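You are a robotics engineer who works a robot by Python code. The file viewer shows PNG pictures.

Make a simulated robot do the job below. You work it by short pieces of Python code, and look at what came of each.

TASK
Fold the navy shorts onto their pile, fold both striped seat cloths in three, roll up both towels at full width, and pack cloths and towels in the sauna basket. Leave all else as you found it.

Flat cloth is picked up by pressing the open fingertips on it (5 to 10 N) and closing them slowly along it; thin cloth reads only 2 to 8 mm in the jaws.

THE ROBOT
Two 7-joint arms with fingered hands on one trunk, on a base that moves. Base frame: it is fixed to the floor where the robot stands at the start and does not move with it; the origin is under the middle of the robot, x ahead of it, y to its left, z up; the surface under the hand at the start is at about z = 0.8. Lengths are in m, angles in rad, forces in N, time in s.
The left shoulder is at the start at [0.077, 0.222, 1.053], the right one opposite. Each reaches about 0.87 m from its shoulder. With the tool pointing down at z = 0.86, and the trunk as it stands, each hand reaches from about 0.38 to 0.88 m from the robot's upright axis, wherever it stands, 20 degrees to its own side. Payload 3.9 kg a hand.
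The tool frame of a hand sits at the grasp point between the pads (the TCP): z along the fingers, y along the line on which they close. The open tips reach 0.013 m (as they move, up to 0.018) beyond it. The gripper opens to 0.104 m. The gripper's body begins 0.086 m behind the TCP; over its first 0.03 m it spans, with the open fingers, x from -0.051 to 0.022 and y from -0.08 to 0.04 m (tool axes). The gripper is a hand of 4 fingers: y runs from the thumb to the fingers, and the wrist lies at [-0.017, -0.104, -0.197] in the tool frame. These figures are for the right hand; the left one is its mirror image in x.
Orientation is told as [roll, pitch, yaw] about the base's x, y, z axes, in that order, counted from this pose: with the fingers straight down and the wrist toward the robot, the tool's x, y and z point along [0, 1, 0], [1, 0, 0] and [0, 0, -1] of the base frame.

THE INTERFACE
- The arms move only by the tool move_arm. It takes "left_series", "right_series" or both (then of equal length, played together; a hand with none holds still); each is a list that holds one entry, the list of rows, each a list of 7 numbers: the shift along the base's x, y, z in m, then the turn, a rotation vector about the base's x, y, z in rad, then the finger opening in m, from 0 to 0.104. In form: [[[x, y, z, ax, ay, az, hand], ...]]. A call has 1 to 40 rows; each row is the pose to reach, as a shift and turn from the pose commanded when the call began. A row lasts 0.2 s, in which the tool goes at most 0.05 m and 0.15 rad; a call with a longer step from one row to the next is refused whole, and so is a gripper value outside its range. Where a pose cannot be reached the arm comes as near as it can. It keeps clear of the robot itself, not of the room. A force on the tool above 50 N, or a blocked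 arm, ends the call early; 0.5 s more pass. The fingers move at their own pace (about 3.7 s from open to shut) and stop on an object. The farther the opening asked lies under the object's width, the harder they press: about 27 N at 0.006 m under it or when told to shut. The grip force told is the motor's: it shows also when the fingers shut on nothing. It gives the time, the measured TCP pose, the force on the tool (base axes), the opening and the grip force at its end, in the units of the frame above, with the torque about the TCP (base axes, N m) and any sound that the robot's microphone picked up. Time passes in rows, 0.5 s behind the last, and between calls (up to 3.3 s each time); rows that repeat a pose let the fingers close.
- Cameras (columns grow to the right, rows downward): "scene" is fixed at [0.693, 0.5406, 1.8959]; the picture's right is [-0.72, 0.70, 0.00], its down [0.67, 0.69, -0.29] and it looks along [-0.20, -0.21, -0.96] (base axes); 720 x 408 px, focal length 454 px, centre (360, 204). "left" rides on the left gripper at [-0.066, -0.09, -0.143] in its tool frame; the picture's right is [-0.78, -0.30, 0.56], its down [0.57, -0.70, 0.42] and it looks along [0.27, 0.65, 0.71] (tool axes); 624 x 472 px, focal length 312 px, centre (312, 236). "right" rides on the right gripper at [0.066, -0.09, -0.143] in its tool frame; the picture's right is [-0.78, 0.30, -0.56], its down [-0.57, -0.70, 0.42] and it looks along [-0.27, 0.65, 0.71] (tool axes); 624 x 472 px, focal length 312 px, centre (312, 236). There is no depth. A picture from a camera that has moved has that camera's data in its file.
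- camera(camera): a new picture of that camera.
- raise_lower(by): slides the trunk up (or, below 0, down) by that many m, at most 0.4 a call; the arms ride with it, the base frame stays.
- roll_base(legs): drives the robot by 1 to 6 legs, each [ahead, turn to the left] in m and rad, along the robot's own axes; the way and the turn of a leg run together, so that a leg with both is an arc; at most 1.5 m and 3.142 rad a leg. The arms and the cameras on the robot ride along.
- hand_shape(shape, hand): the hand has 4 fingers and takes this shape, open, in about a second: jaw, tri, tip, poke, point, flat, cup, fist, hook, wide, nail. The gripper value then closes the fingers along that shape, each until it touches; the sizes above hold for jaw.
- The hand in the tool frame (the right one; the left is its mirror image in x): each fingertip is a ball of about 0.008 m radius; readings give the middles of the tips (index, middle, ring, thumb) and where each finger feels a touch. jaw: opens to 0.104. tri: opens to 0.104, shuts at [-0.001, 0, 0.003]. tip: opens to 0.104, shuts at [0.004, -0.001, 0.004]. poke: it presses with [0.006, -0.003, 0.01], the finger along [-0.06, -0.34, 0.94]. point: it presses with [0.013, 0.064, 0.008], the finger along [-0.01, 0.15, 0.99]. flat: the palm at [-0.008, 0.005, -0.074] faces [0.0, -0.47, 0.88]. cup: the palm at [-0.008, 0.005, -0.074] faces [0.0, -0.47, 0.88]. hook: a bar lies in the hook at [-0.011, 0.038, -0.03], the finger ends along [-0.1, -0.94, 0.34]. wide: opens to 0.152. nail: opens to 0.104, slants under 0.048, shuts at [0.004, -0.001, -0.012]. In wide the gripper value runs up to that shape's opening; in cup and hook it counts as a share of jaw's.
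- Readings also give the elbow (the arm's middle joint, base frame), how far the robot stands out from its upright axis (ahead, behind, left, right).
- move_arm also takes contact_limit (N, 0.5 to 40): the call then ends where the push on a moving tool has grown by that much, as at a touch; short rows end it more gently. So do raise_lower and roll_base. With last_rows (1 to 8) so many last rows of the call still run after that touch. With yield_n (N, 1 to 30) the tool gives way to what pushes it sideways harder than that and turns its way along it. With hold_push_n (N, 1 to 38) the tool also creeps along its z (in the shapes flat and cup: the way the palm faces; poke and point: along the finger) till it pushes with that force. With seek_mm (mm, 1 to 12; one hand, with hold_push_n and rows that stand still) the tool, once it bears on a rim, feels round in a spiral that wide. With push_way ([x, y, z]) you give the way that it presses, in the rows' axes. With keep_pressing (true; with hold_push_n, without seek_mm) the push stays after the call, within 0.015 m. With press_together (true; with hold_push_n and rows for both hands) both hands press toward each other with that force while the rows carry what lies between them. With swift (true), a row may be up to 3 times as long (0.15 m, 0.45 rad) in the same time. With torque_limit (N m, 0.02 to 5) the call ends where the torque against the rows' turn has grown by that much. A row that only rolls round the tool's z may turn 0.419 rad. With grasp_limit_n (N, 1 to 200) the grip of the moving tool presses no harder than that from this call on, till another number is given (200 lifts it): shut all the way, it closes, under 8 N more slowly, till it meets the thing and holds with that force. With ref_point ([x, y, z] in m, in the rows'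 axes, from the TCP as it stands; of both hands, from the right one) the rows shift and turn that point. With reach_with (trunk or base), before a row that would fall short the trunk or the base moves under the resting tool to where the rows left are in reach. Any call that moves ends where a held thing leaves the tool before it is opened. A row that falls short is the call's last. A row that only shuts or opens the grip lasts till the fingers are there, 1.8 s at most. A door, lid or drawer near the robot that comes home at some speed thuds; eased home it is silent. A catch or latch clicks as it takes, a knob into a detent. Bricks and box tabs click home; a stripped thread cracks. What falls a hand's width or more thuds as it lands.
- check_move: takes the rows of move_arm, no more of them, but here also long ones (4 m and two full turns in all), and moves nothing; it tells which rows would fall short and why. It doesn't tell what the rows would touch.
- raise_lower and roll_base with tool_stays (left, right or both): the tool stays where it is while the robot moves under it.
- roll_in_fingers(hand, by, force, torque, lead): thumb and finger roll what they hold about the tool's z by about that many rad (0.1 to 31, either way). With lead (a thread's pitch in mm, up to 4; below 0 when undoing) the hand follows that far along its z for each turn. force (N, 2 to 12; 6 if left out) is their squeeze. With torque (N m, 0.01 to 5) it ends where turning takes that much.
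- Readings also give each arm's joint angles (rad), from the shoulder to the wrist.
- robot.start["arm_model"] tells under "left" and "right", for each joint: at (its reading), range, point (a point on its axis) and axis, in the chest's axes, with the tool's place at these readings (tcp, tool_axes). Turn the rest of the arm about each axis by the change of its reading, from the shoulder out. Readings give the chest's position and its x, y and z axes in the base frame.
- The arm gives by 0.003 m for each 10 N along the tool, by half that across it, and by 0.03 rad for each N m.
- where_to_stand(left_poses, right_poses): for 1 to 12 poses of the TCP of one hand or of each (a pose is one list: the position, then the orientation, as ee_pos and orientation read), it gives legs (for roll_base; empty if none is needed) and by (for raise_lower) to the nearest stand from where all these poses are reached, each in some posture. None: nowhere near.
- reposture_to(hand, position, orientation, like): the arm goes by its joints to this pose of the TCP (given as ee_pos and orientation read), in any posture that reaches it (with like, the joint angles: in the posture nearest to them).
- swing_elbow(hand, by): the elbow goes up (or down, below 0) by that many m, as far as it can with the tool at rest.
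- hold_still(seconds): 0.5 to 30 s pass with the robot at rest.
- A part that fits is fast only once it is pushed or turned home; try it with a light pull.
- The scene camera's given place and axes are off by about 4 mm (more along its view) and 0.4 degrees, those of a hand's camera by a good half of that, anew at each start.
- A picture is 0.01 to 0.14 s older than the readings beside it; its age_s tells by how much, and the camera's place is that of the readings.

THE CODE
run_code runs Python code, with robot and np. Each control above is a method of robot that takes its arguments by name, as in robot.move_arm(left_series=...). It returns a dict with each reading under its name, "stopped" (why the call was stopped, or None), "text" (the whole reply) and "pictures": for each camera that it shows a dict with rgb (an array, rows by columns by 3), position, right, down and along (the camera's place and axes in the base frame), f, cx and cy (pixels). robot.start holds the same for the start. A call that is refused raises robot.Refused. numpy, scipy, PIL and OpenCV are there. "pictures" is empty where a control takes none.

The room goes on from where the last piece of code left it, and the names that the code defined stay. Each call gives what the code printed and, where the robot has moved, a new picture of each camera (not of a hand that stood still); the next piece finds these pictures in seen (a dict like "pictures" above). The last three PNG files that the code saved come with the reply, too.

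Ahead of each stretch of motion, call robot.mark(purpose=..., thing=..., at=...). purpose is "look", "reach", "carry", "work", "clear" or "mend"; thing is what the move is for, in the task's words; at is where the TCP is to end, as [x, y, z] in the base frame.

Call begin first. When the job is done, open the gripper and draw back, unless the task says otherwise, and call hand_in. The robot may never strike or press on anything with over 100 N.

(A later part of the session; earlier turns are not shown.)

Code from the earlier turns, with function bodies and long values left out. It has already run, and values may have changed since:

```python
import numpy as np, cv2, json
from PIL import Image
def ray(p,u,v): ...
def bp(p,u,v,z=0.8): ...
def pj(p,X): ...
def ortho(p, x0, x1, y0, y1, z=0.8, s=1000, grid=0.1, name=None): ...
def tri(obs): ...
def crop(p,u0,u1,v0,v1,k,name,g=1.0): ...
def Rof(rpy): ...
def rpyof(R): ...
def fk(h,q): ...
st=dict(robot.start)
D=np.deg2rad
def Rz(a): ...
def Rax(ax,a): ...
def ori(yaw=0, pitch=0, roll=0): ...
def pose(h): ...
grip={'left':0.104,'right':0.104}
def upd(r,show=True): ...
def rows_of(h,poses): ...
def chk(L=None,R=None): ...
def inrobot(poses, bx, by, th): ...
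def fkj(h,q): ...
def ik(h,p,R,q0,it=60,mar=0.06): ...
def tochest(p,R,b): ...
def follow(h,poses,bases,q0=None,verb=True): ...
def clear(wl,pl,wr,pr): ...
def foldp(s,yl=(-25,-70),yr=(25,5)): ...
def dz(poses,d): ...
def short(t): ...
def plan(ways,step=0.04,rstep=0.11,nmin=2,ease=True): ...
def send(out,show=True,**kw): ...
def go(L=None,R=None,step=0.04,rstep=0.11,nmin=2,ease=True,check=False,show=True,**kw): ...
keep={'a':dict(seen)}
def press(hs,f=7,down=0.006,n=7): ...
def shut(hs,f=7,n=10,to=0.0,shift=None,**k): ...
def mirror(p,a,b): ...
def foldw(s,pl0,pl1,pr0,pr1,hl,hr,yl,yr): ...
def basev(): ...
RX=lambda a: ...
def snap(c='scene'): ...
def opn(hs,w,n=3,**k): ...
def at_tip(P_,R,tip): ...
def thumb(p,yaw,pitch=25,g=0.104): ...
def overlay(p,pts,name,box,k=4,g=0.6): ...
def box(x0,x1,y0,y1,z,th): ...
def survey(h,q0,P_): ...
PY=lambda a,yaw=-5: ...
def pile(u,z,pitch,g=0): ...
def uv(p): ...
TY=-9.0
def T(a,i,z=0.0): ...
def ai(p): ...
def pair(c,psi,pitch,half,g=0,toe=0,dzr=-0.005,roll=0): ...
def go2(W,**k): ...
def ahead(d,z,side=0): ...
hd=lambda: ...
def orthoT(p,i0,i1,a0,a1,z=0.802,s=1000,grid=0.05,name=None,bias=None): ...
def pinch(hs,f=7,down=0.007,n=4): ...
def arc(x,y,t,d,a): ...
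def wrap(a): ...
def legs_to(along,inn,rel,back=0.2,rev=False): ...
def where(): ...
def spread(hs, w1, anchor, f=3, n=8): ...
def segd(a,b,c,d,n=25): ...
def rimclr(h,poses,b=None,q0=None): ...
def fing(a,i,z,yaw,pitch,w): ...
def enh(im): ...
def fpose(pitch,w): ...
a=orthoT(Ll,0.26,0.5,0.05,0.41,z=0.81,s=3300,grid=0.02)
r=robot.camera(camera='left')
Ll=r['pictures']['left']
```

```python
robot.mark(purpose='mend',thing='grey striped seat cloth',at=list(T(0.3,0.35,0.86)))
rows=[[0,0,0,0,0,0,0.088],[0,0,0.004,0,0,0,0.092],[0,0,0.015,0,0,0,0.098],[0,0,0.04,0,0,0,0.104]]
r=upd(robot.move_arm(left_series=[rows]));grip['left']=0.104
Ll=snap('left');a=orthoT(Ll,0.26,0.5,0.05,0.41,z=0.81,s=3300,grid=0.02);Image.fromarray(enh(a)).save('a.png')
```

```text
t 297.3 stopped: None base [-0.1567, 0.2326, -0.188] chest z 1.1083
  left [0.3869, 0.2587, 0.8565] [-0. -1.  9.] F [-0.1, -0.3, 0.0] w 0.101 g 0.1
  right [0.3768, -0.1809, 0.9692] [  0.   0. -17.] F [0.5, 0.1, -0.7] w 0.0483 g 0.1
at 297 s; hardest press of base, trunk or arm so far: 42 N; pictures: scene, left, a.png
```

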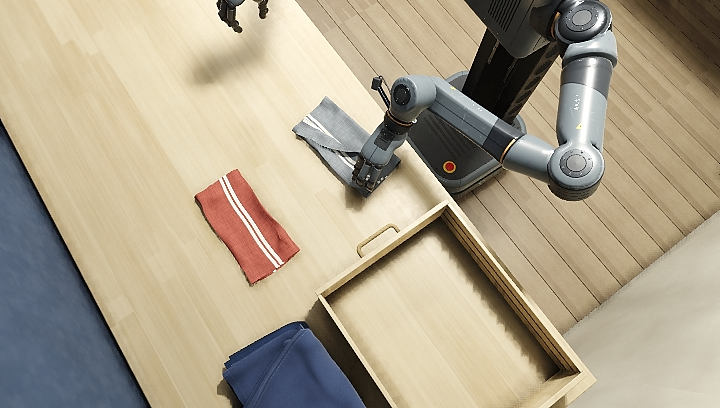

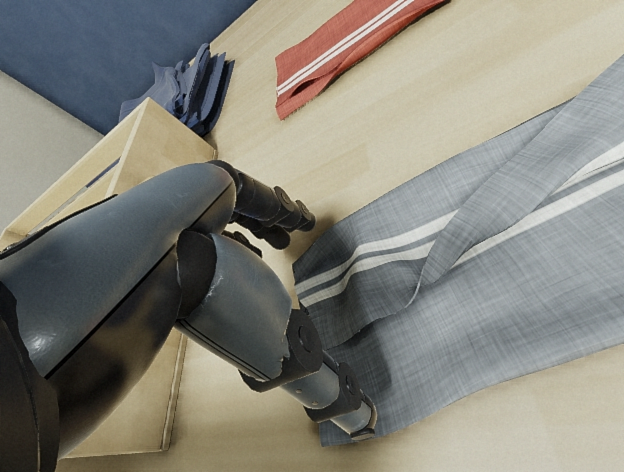

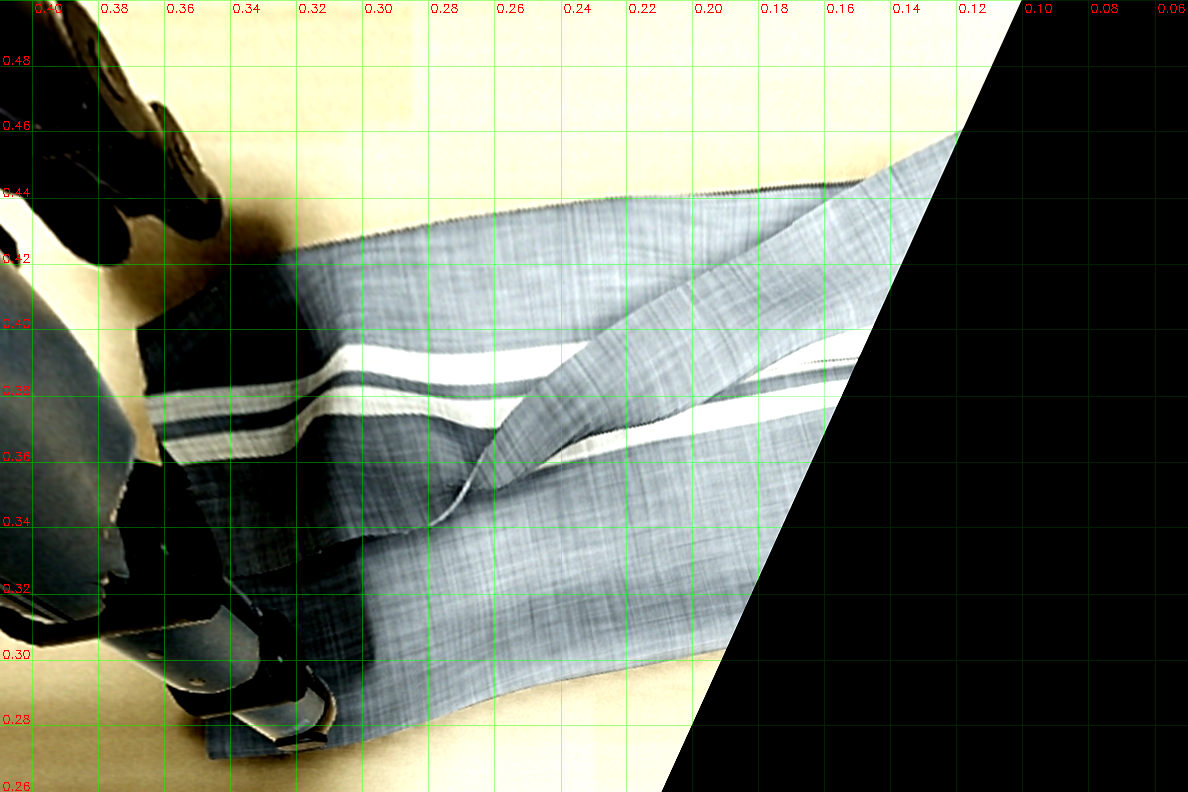

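```python
def thT(a,i,z,yaw=TY+12,pitch=18): return thumb(T(a,i,z),yaw,pitch)
robot.mark(purpose='mend',thing='grey striped seat cloth',at=list(thT(0.17,0.37,0.818)[0]))
r=go(L=[thT(0.305,0.35,0.84),thT(0.295,0.36,0.82),thT(0.26,0.357,0.818),thT(0.215,0.358,0.818),thT(0.175,0.368,0.818)],step=0.018,check=True)
S=snap();orthoT(S,0.2,0.55,0.0,0.45,s=2000,name='o.png');
```

```text
t 300.4 stopped: None base [-0.1568, 0.2326, -0.188] chest z 1.1082
  left [0.4474, 0.1179, 0.8376] [  0. -18.   3.] F [0.0, -0.6, -0.6] w 0.101 g 0.1
  right [0.3768, -0.1813, 0.9691] [  0.   0. -17.] F [0.4, 0.0, -0.2] w 0.0483 g 0.0
at 300 s; hardest press of base, trunk or arm so far: 42 N; pictures: scene, left, o.png
```

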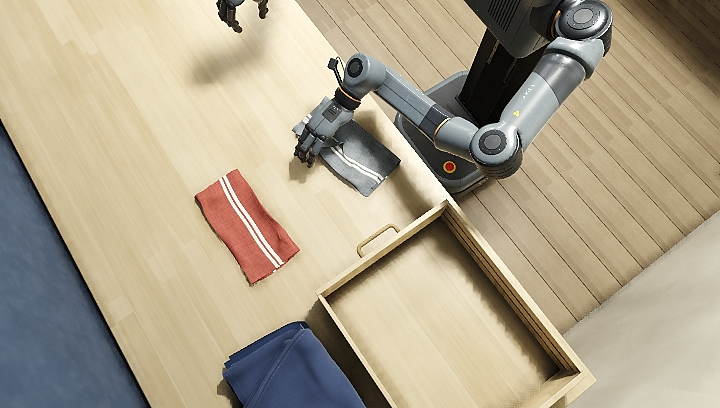

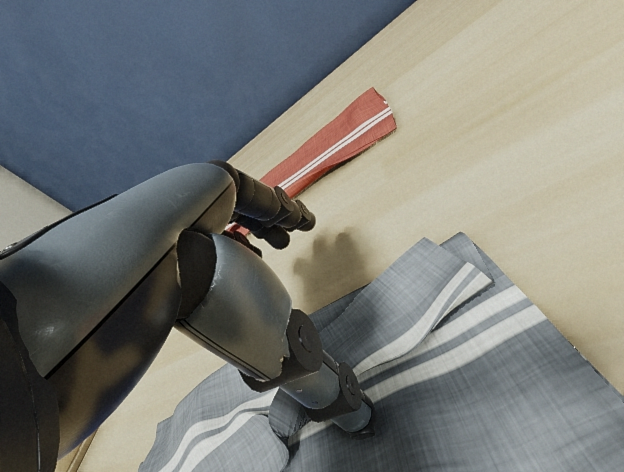

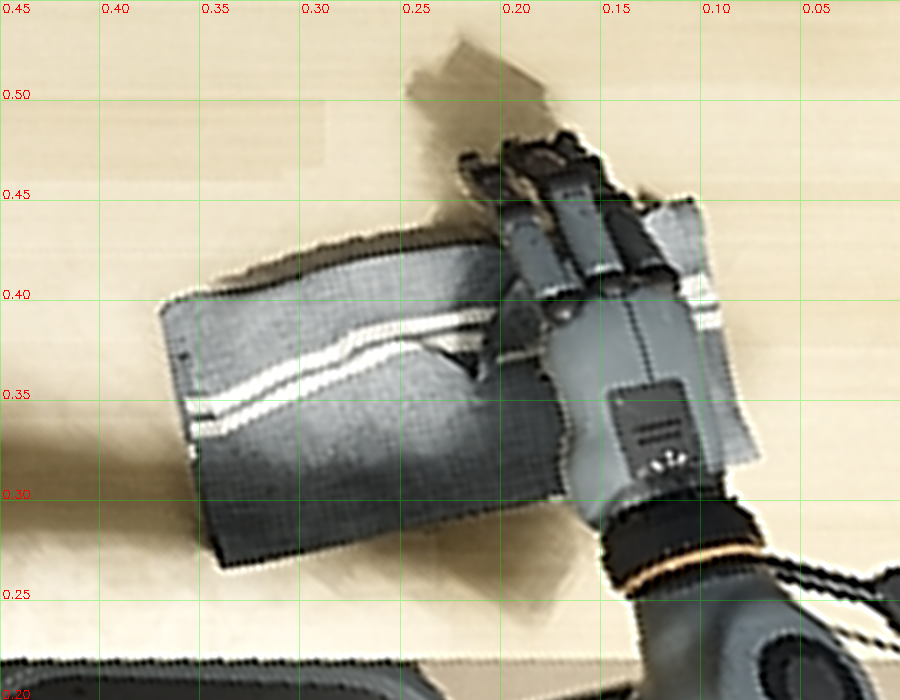

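```python
robot.mark(purpose='mend',thing='grey striped seat cloth',at=list(thT(0.12,0.345,0.82)[0]))
r=go(L=[thT(0.2,0.375,0.85),thT(0.24,0.402,0.835),thT(0.228,0.408,0.819),thT(0.185,0.412,0.818),thT(0.155,0.408,0.818),thT(0.135,0.385,0.818),thT(0.12,0.345,0.819),thT(0.125,0.33,0.87)],step=0.018,check=True)
S=snap();orthoT(S,0.2,0.55,0.0,0.45,s=2000,name='o.png');
```

```text
t 304.8 stopped: None base [-0.1568, 0.2326, -0.188] chest z 1.1084
  left [0.4023, 0.0757, 0.8901] [ -0. -18.   3.] F [-0.2, -0.5, -0.4] w 0.101 g 0.1
  right [0.3768, -0.1807, 0.9692] [  0.   0. -17.] F [0.0, 0.3, -0.3] w 0.0483 g 0.0
at 305 s; hardest press of base, trunk or arm so far: 42 N; pictures: scene, left, o.png
```

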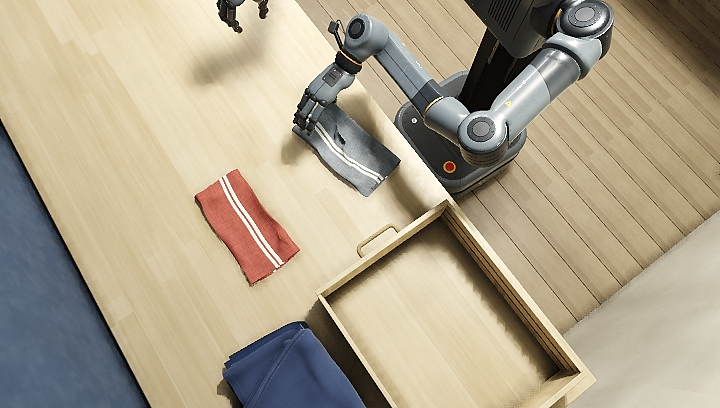

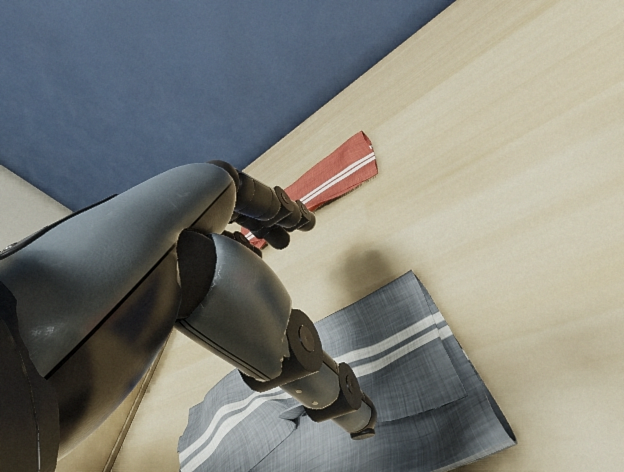

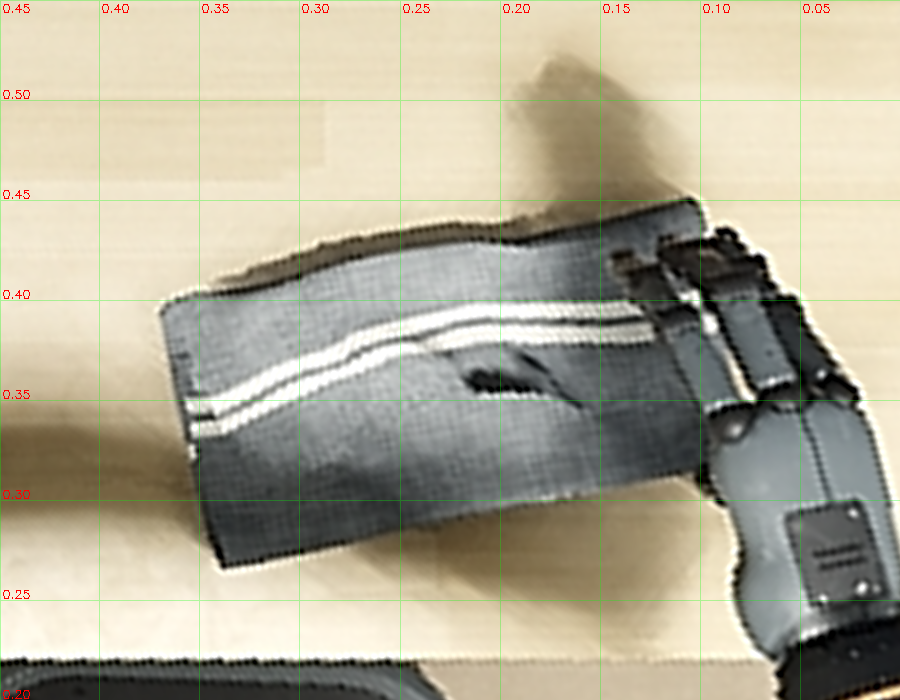

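```python
robot.mark(purpose='reach',thing='towels',at=list(T(-0.65,0.5,1.02)))
r=go(L=[(ahead(0.5,1.03,0.18),ori(hd(),-8),0.04)],R=[(ahead(0.5,1.03,-0.24),ori(hd(),-8),0.04)],check=True)
x,y,t=st['robot x, y, heading'];G=T(-0.6,-0.02)[:2];dd=G-[x,y];br=np.arctan2(dd[1],dd[0])
lg=[[0,float(wrap(br-t))],[float(np.linalg.norm(dd)),0],[0,float(wrap(D(TY-22)-br))]];print(lg)
r=upd(robot.roll_base(legs=lg));where()
```

```text
t 307.0 stopped: None base [-0.1568, 0.2326, -0.188] chest z 1.1079
  left [0.368, 0.3159, 1.0296] [  0.   8. -11.] F [-0.3, -0.1, 0.5] w 0.0668 g 0.1
  right [0.2897, -0.0964, 1.0297] [ -1.   8. -11.] F [0.3, 0.1, 0.1] w 0.0401 g 0.2
[[0, -1.3300166706130085], [0.8234266403268722, 0], [0, 0.9769646024947667]]
t 317.5 stopped: None base [-0.14, -0.6032, -0.592] chest z 1.1073
  left [0.3761, -0.7338, 1.0298] [  0.   8. -34.] F [0.0, 0.0, 0.3] w 0.038 g 0.0
  right [0.1406, -1.0808, 1.0293] [ -0.   8. -34.] F [0.5, 0.2, -0.2] w 0.0401 g 0.1
base [-0.618 -0.044] rel -24.9 chest 1.1073 elbows [-0.28   0.354  1.173] [-1.122 -0.106  1.225]
at 317 s; hardest press of base, trunk or arm so far: 42 N; pictures: scene, right, left
```

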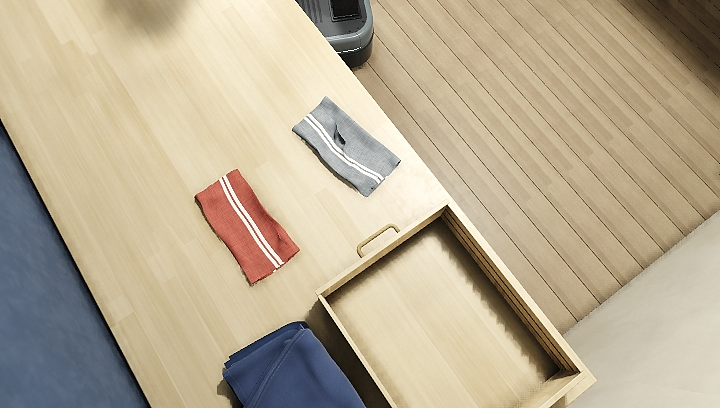

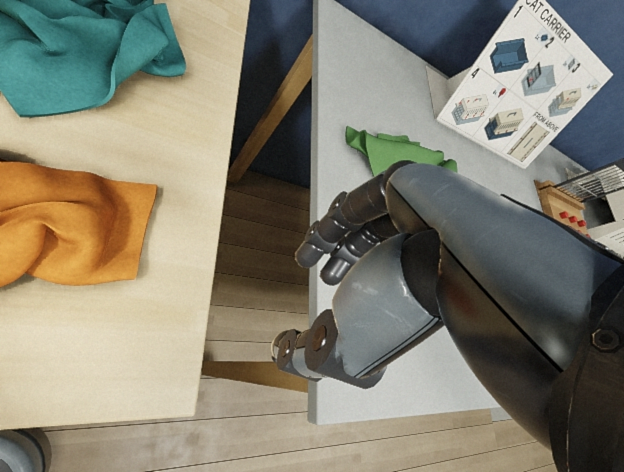

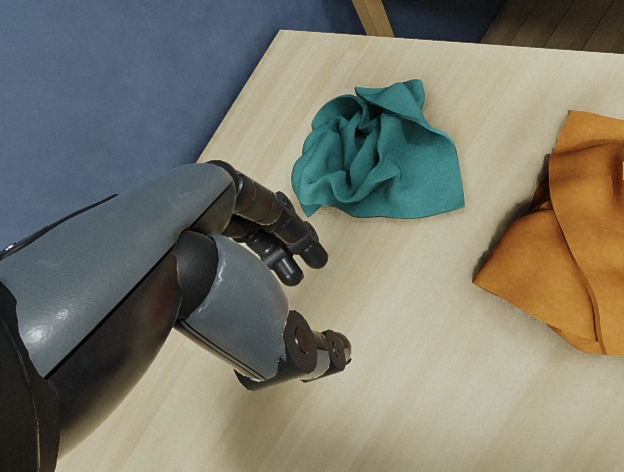

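```python
keep['e']=dict(seen);Rr,Ll=seen['right'],seen['left']
crop(Ll,280,624,60,370,4,'a.png',0.7);crop(Rr,0,210,0,300,4,'b.png',0.8)
a=orthoT(Ll,0.22,0.85,-1.1,-0.62,z=0.81,s=1400,grid=0.05);b_=orthoT(Rr,0.22,0.85,-1.1,-0.62,z=0.81,s=1400,grid=0.05)
Image.fromarray(np.hstack([a,b_])).save('c.png')
```

```text
at 317 s; hardest press of base, trunk or arm so far: 42 N; pictures: a.png, b.png, c.png
```

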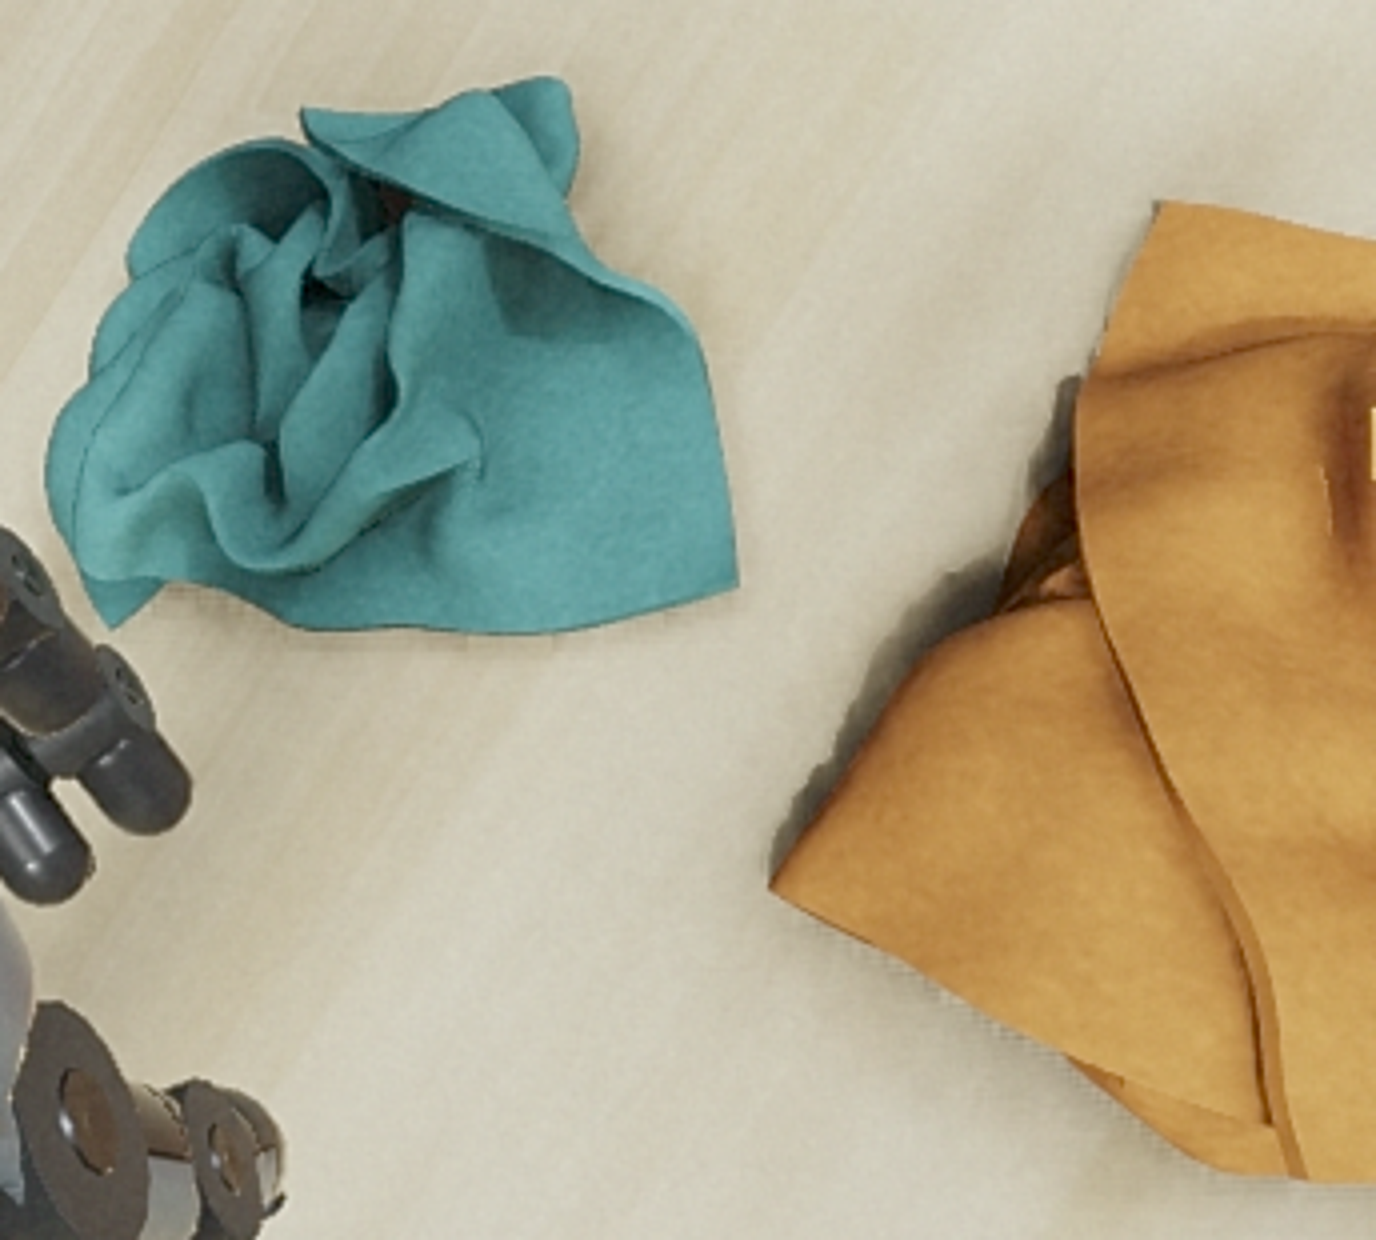

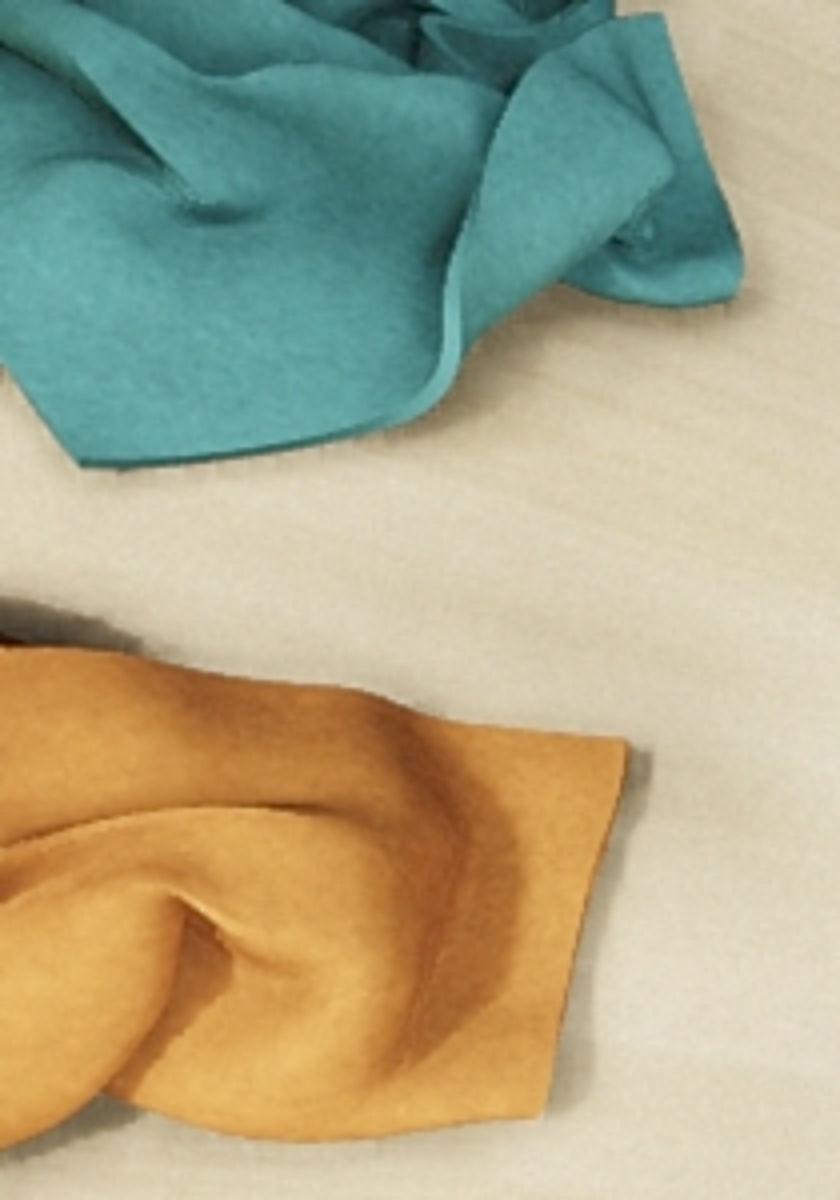

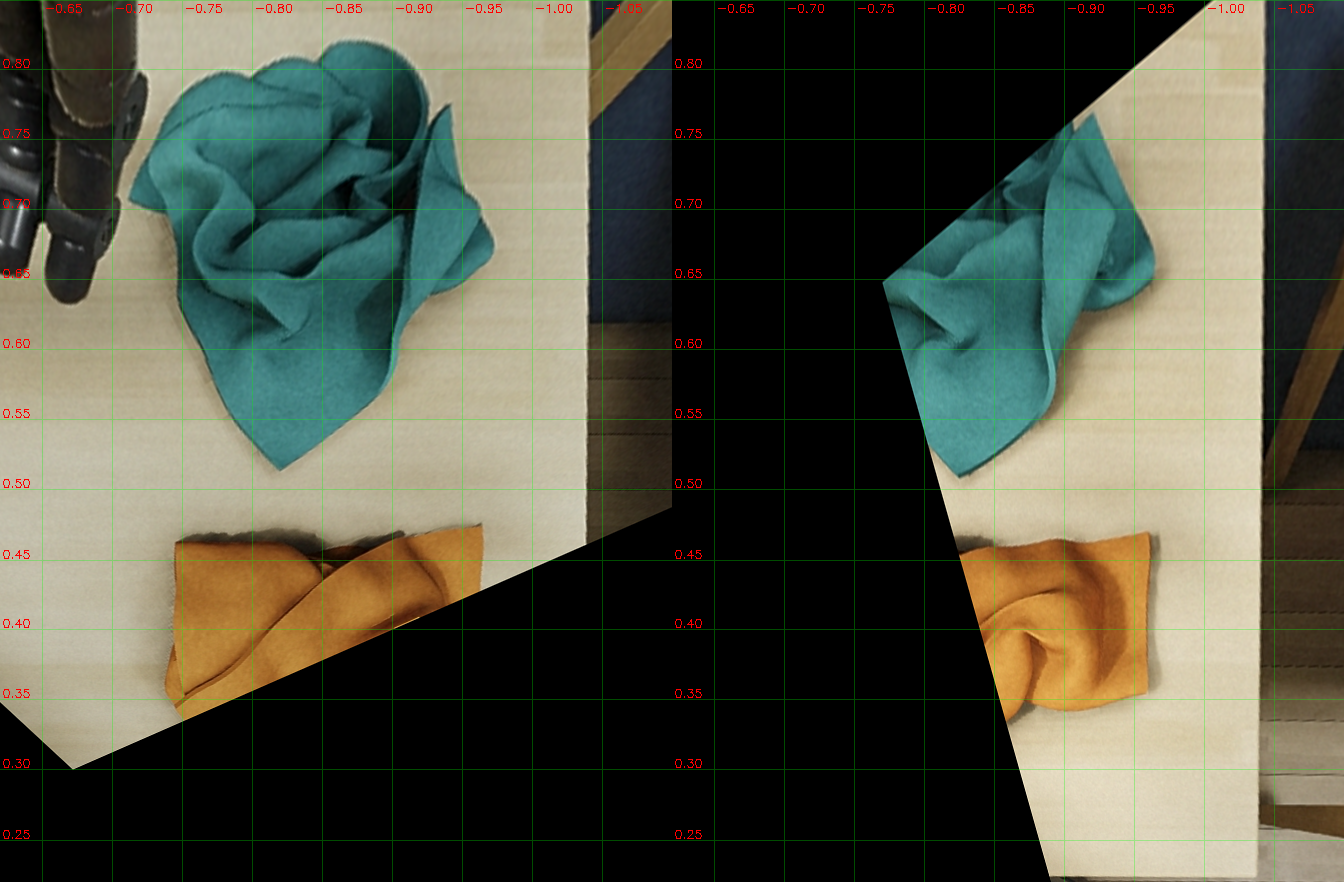

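```python
im1=Image.fromarray(keep['c']['left']['rgb'][65:165,175:275]).resize((700,700),Image.BICUBIC)
im2=Image.fromarray(keep['c']['right']['rgb'][345:472,393:520]).resize((700,700),Image.BICUBIC)
im=np.hstack([np.array(im1),np.array(im2)]);Image.fromarray((255*(im/255.)**0.7).astype(np.uint8)).save('a.png')
```

```text
at 317 s; hardest press of base, trunk or arm so far: 42 N; pictures: a.png
```

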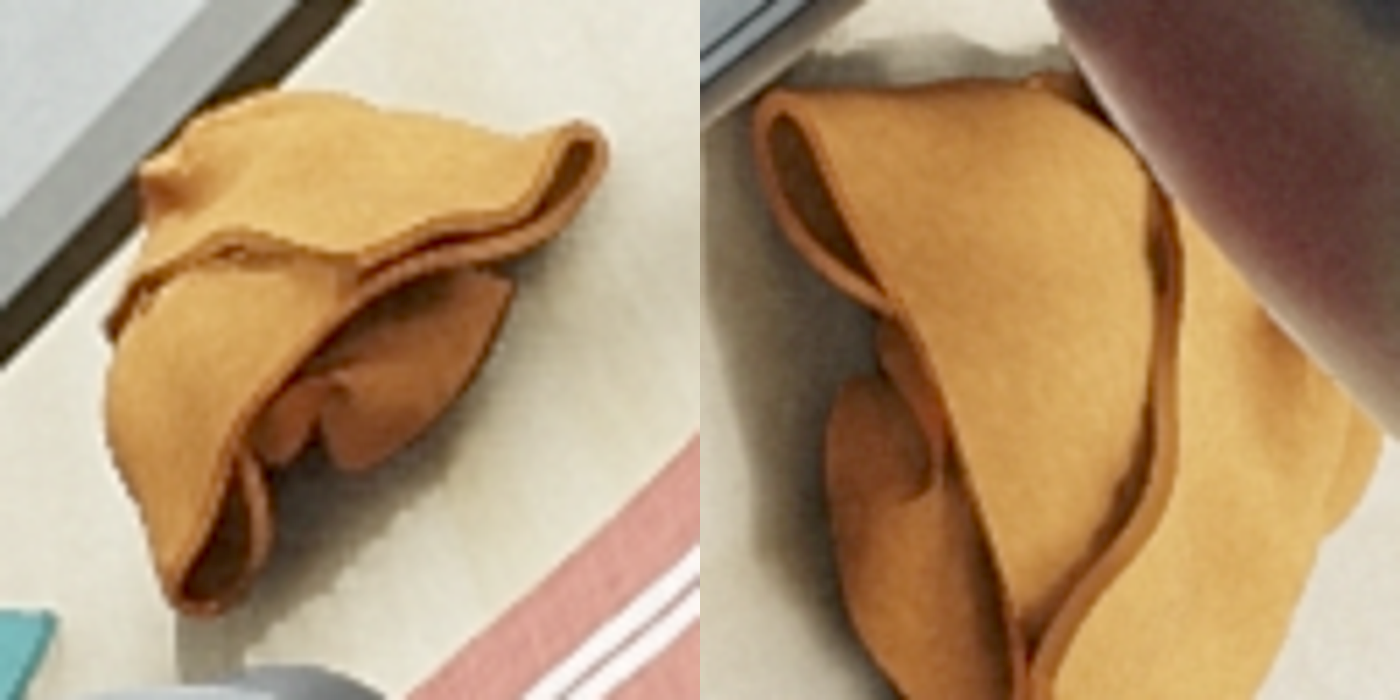

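```python
Rr,Ll=keep['e']['right'],keep['e']['left']
for nm,l,r_ in(('C1',(464.3,206.3),(20,116.3)),('C2',(355.8,87.5),(165,3.8)),('fold tip',(420,79.5),(185,72)),('knuckle',(399,82.5),(168,41)),('D1',(569.5,110),(157,184.5))):
    t=tri([(Ll,*l),(Rr,*r_)]);print(nm,ai(t[0]),t[1])
# edge by epipolar matching
eL=np.array([(737,585),(720,450),(690,325),(650,292),(590,262),(520,232),(440,205),(380,178),(330,150),(303,110)])/4+[280,60]
eR=np.array([(80,465),(200,458),(330,435),(420,405),(450,350),(452,280),(478,190),(505,105),(545,55),(600,25),(660,15)])/4
tt=np.linspace(0,len(eR)-1,300);eRf=np.stack([np.interp(tt,range(len(eR)),eR[:,k]) for k in(0,1)],1);pts=[]
for l in eL:
    res=[tri([(Ll,*l),(Rr,*q)]) for q in eRf];e=[np.abs(x[1][0]).sum()+np.abs(x[1][1]).sum() for x in res];k=int(np.argmin(e));pts.append(res[k][0]);print(ai(res[k][0]),round(e[k],1))
print(np.linalg.norm(np.diff(pts,axis=0),axis=1).sum())
```

```text
C1 [-0.823  0.515  0.801] [array([0.5, 0.6]), array([ 0.6, -0.7])]
C2 [-0.924  0.746  0.831] [array([1.5, 2.1]), array([ 1.3, -2.6])]
fold tip [-0.968  0.662  0.812] [array([2.1, 3. ]), array([ 1.9, -3.3])]
knuckle [-0.939  0.671  0.839] [array([1.6, 2.3]), array([ 1.5, -2.6])]
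D1 [-0.963  0.472  0.81 ] [array([1.5, 1.7]), array([ 1.2, -1.7])]
[-0.824  0.517  0.799] 0.0
[-0.863  0.545  0.798] 0.3
[-0.892  0.569  0.815] 0.2
[-0.893  0.582  0.826] 0.1
[-0.892  0.6    0.837] 0.3
[-0.892  0.624  0.843] 0.1
[-0.893  0.656  0.845] 0.3
[-0.9    0.689  0.842] 0.1
[-0.913  0.727  0.831] 0.0
[-0.924  0.746  0.831] 7.5
0.28119329555910955
at 317 s; hardest press of base, trunk or arm so far: 42 N; pictures: none, as the robot has not moved
```

```python
robot.mark(purpose='reach',thing='teal towel',at=list(T(-0.822,0.557,0.818)))
r=upd(robot.roll_base(legs=[[0.1,0.29]]),False);where()
r=go(L=[(T(-0.8,0.54,0.92),ori(TY+25),0.05),(T(-0.822,0.557,0.835),ori(TY+36),0.05)],
     R=[(T(-1.0,0.6,0.98),ori(TY+5),0.03),(T(-1.02,0.69,0.93),ori(TY+25),0.03)],check=True)
where()
```

```text
base [-0.647  0.052] rel -8.8 chest 1.1072 elbows [-0.209  0.335  1.173] [-1.148  0.133  1.225]
t 323.0 stopped: None base [-0.0498, -0.6472, -0.308] chest z 1.1118
  left [0.4225, -0.8986, 0.8343] [ 0. -0. 27.] F [-0.2, -0.2, 0.2] w 0.0493 g 0.1
  right [0.5225, -1.1154, 0.9301] [ 0. -0. 16.] F [0.3, 0.3, -0.5] w 0.0309 g 0.0
base [-0.647  0.052] rel -8.6 chest 1.1118 elbows [-0.529  0.451  1.116] [-1.123  0.254  1.172]
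at 323 s; hardest press of base, trunk or arm so far: 42 N; pictures: scene, right, left
```

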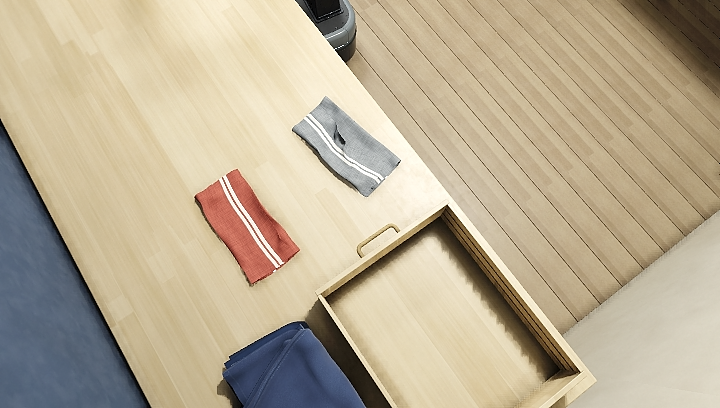

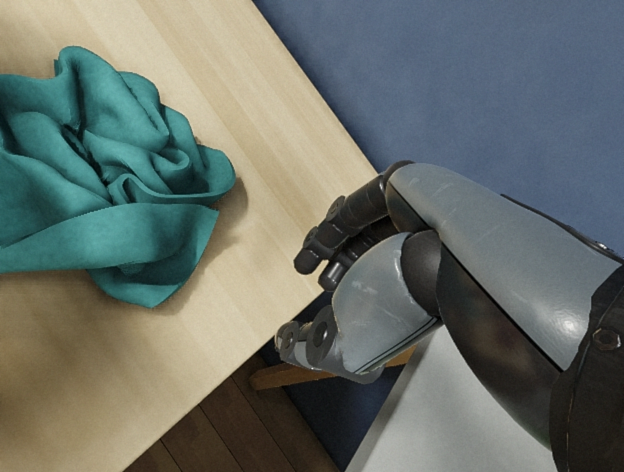

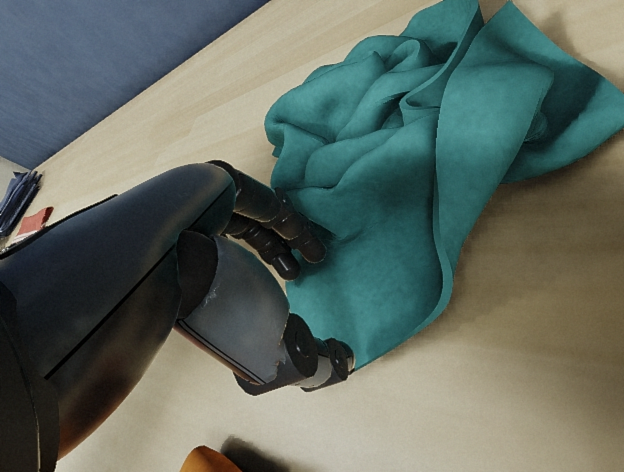

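```python
robot.mark(purpose='work',thing='teal towel',at=list(thumb(T(-0.99,0.625,0.825),TY-80,28)[0]))
def th2(a,i,z,y=-72,p=28): return thumb(T(a,i,z),TY+y,p)
rp=(T(-1.17,0.5,1.03),ori(TY+10),0.05)
r=go(L=[(T(-0.815,0.56,0.885),ori(TY+10,5),0.07),th2(-0.825,0.595,0.865,-55),th2(-0.852,0.612,0.822)],R=[(T(-1.08,0.62,0.99),ori(TY+20),0.04),rp,rp],check=True)
if r:
    im=snap('left');crop(im,150,624,100,472,2,'a.png',0.7)
    r=go(L=[th2(-0.895,0.632,0.822),th2(-0.93,0.645,0.83,-78),th2(-0.965,0.64,0.83,-85)],step=0.018,check=True)
```

```text
t 327.7 stopped: None base [-0.0498, -0.6472, -0.308] chest z 1.1138
  left [0.4808, -0.9887, 0.8513] [ -0. -28. -81.] F [-1.1, -0.3, 0.0] w 0.0951 g 0.0
  right [0.3121, -1.2343, 1.0304] [-0.  0.  1.] F [0.5, 0.0, -0.7] w 0.0489 g 0.0
t 330.7 stopped: None base [-0.0498, -0.6472, -0.308] chest z 1.1138
  left [0.4777, -1.1064, 0.859] [  0. -28. -94.] F [-0.9, -0.3, -0.5] w 0.0951 g 0.0
  right [0.3118, -1.2346, 1.0303] [-0.  0.  1.] F [0.6, 0.3, -0.6] w 0.0489 g 0.0
at 331 s; hardest press of base, trunk or arm so far: 42 N; pictures: scene, right, left, a.png
```

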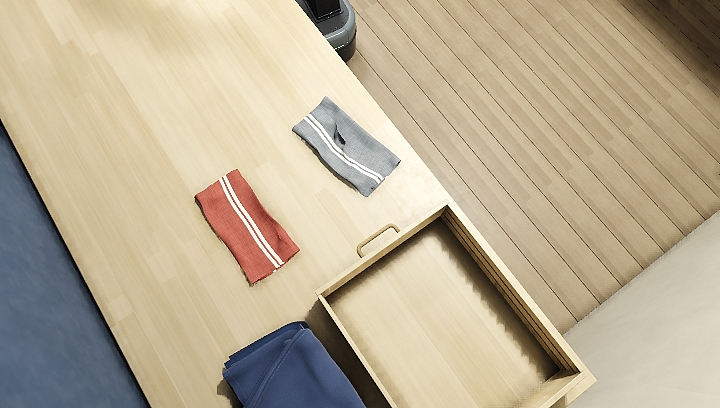

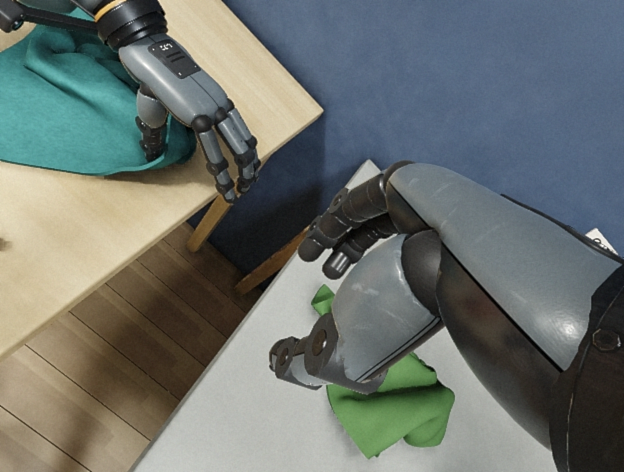

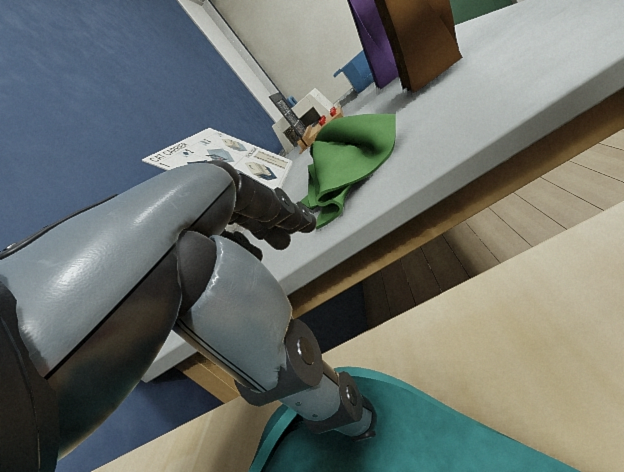

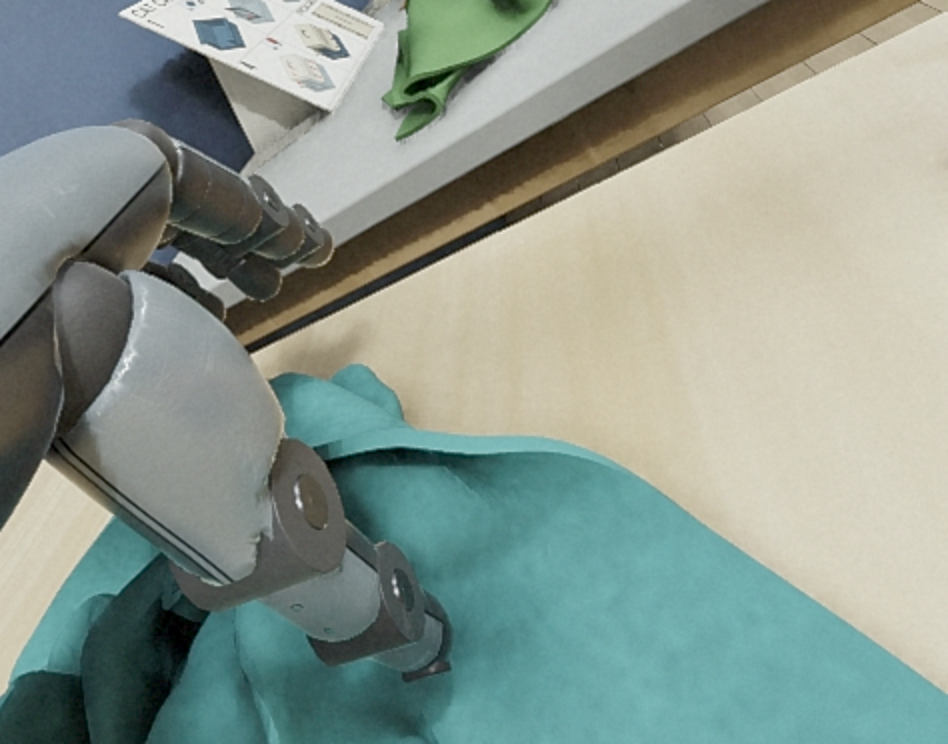

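```python
Rr=seen['right'];crop(Rr,0,280,0,220,4,'a.png',0.6)
orthoT(Rr,0.45,0.9,-1.1,-0.7,z=0.815,s=2000,grid=0.05,name='o.png');
```

```text
at 331 s; hardest press of base, trunk or arm so far: 42 N; pictures: a.png, o.png
```

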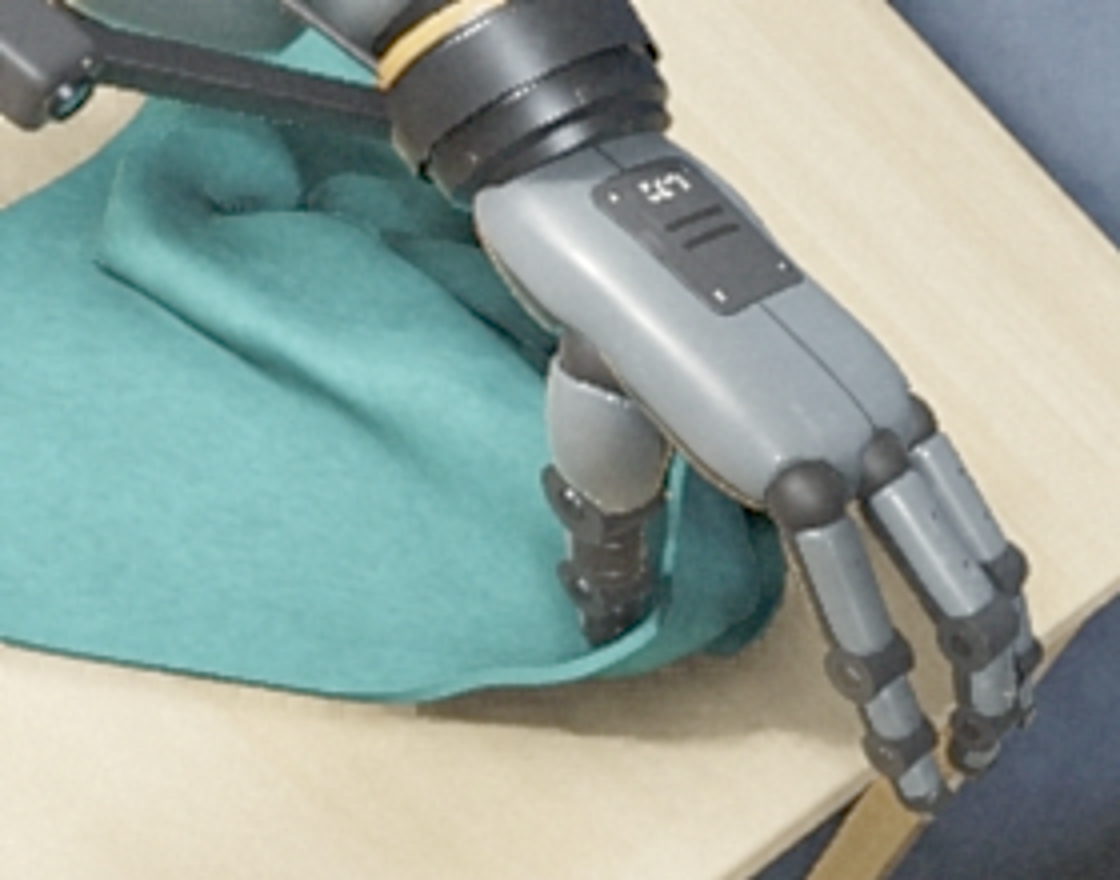

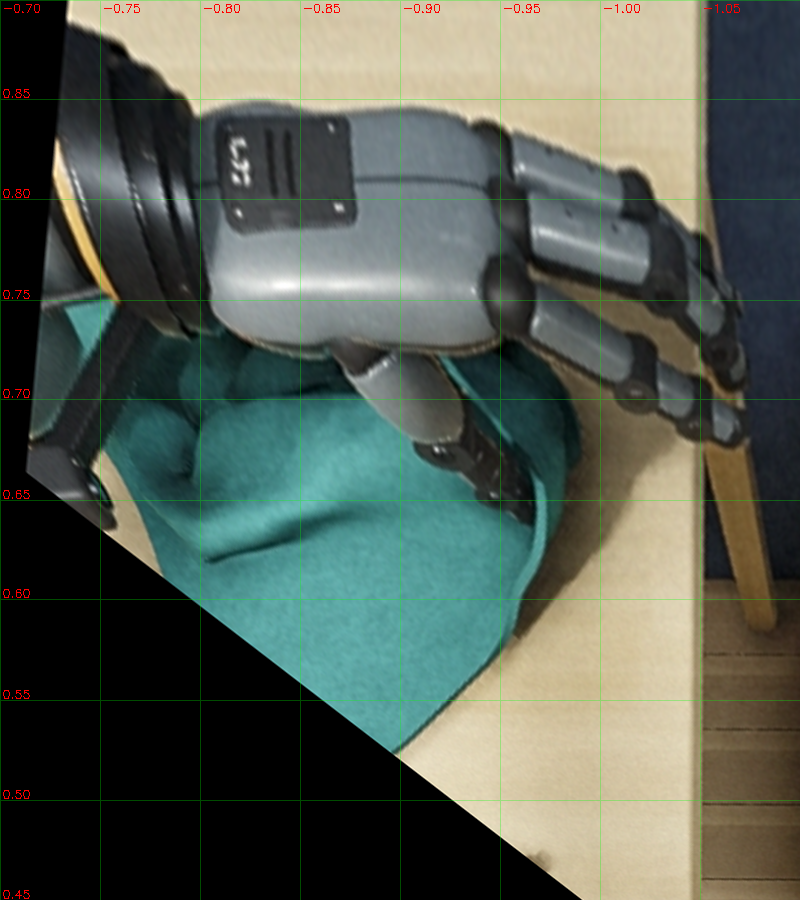

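```python
r=go(L=[th2(-0.975,0.665,0.832,-80),th2(-1.0,0.672,0.83,-82),th2(-1.035,0.66,0.824,-85),th2(-1.035,0.655,0.88,-80,20)],step=0.02,check=True)
robot.mark(purpose='reach',thing='teal towel',at=list(T(-0.84,0.55,0.87)))
if r: r=go(L=[(T(-0.93,0.62,0.93),ori(TY-25,8),0.07),(T(-0.83,0.54,0.9),ori(TY+30),0.05)],R=[(T(-1.15,0.53,1.02),ori(TY+15),0.05),(T(-1.06,0.62,0.95),ori(TY+30),0.05)],check=True)
```

```text
CHECK 9 left hand would fall short: row 3, 4, 5, 6, 7, 8, 9 (row 3: joint 3 at its end (1 is at the shoulder); short by 0.012 m and 0.0 rad; no clear posture reaches the last pose from here; it does with the base 0.2 m ahead and 0.0 to the left; with reach_with the robot looks for a place from which the rows are in reach)
at 333 s; hardest press of base, trunk or arm so far: 42 N; pictures: scene
```

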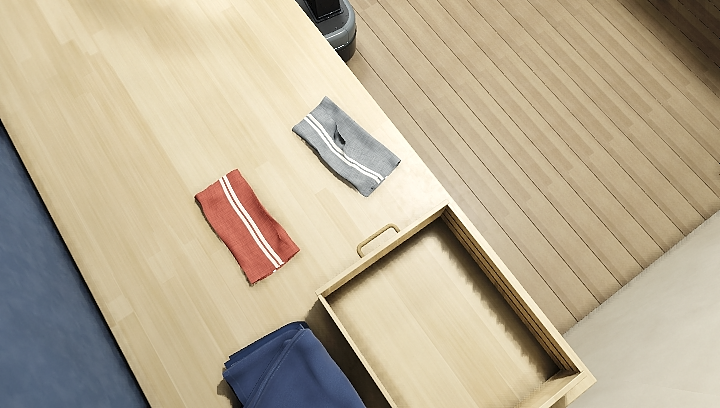

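```python
robot.mark(purpose='work',thing='teal towel',at=list(th2(-1.03,0.655,0.824,-62,42)[0]))
r=go(L=[th2(-0.975,0.663,0.832,-72,33),th2(-1.0,0.667,0.83,-65,40),th2(-1.03,0.652,0.824,-62,42),th2(-1.025,0.645,0.88,-58,36)],step=0.02,check=True)
robot.mark(purpose='reach',thing='teal towel',at=list(T(-0.84,0.55,0.87)))
if r: r=go(L=[(T(-0.93,0.62,0.93),ori(TY-20,12),0.07),(T(-0.83,0.54,0.9),ori(TY+30),0.05)],R=[(T(-1.16,0.52,1.02),ori(TY+15),0.05),(T(-1.06,0.62,0.95),ori(TY+30),0.05)],check=True)
```

```text
t 336.1 stopped: None base [-0.0498, -0.6472, -0.308] chest z 1.1123
  left [0.4968, -1.1571, 0.9161] [ -0. -36. -67.] F [-1.0, -0.9, -1.3] w 0.0951 g 0.1
  right [0.3119, -1.2343, 1.0303] [-0.  0.  1.] F [0.5, 0.0, -0.3] w 0.0489 g 0.1
t 340.5 stopped: None base [-0.0498, -0.6472, -0.308] chest z 1.1123
  left [0.4034, -0.9045, 0.9004] [ 0.  0. 21.] F [-0.1, -0.3, 0.3] w 0.0502 g 0.0
  right [0.4466, -1.1435, 0.9501] [ 0.  0. 21.] F [0.2, 0.1, -0.4] w 0.0491 g 0.0
at 340 s; hardest press of base, trunk or arm so far: 42 N; pictures: scene, right, left
```

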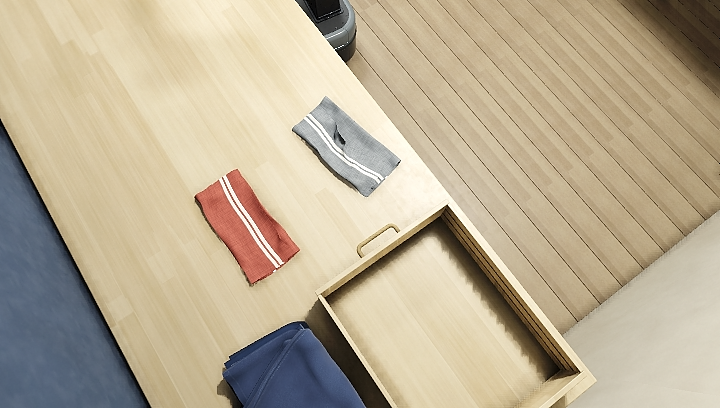

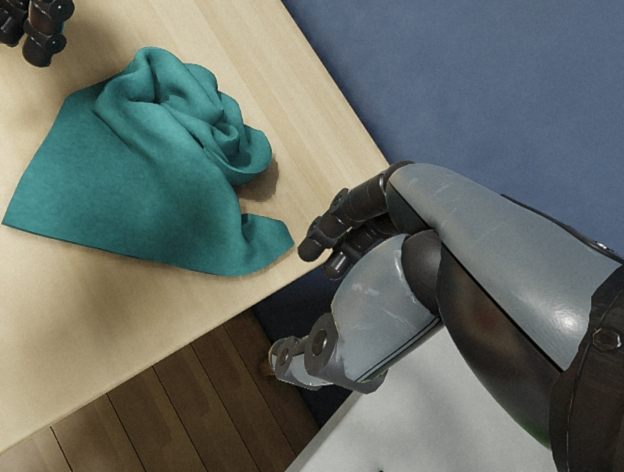

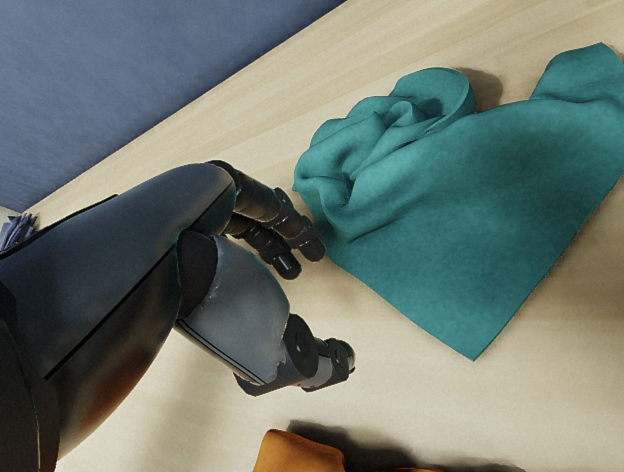

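```python
Rr,Ll=seen['right'],seen['left']
a=orthoT(Ll,0.45,0.85,-1.08,-0.72,z=0.805,s=2000,grid=0.02);b_=orthoT(Rr,0.45,0.85,-1.08,-0.72,z=0.805,s=2000,grid=0.02)
Image.fromarray((255*(np.hstack([a,b_])/255.)**0.7).astype(np.uint8)).save('a.png')
crop(Rr,170,320,150,300,6,'b.png',0.6)
for l,r_ in(((474,360),(2,223)),((601,42),(293,243))):
    t=tri([(Ll,*l),(Rr,*r_)]);print(ai(t[0]),t[1])
```

```text
[-0.894  0.524  0.798] [array([0.1, 0.2]), array([ 0.2, -0.1])]
[-1.006  0.749  0.815] [array([4.1, 4.3]), array([ 2. , -3.2])]
at 340 s; hardest press of base, trunk or arm so far: 42 N; pictures: a.png, b.png
```

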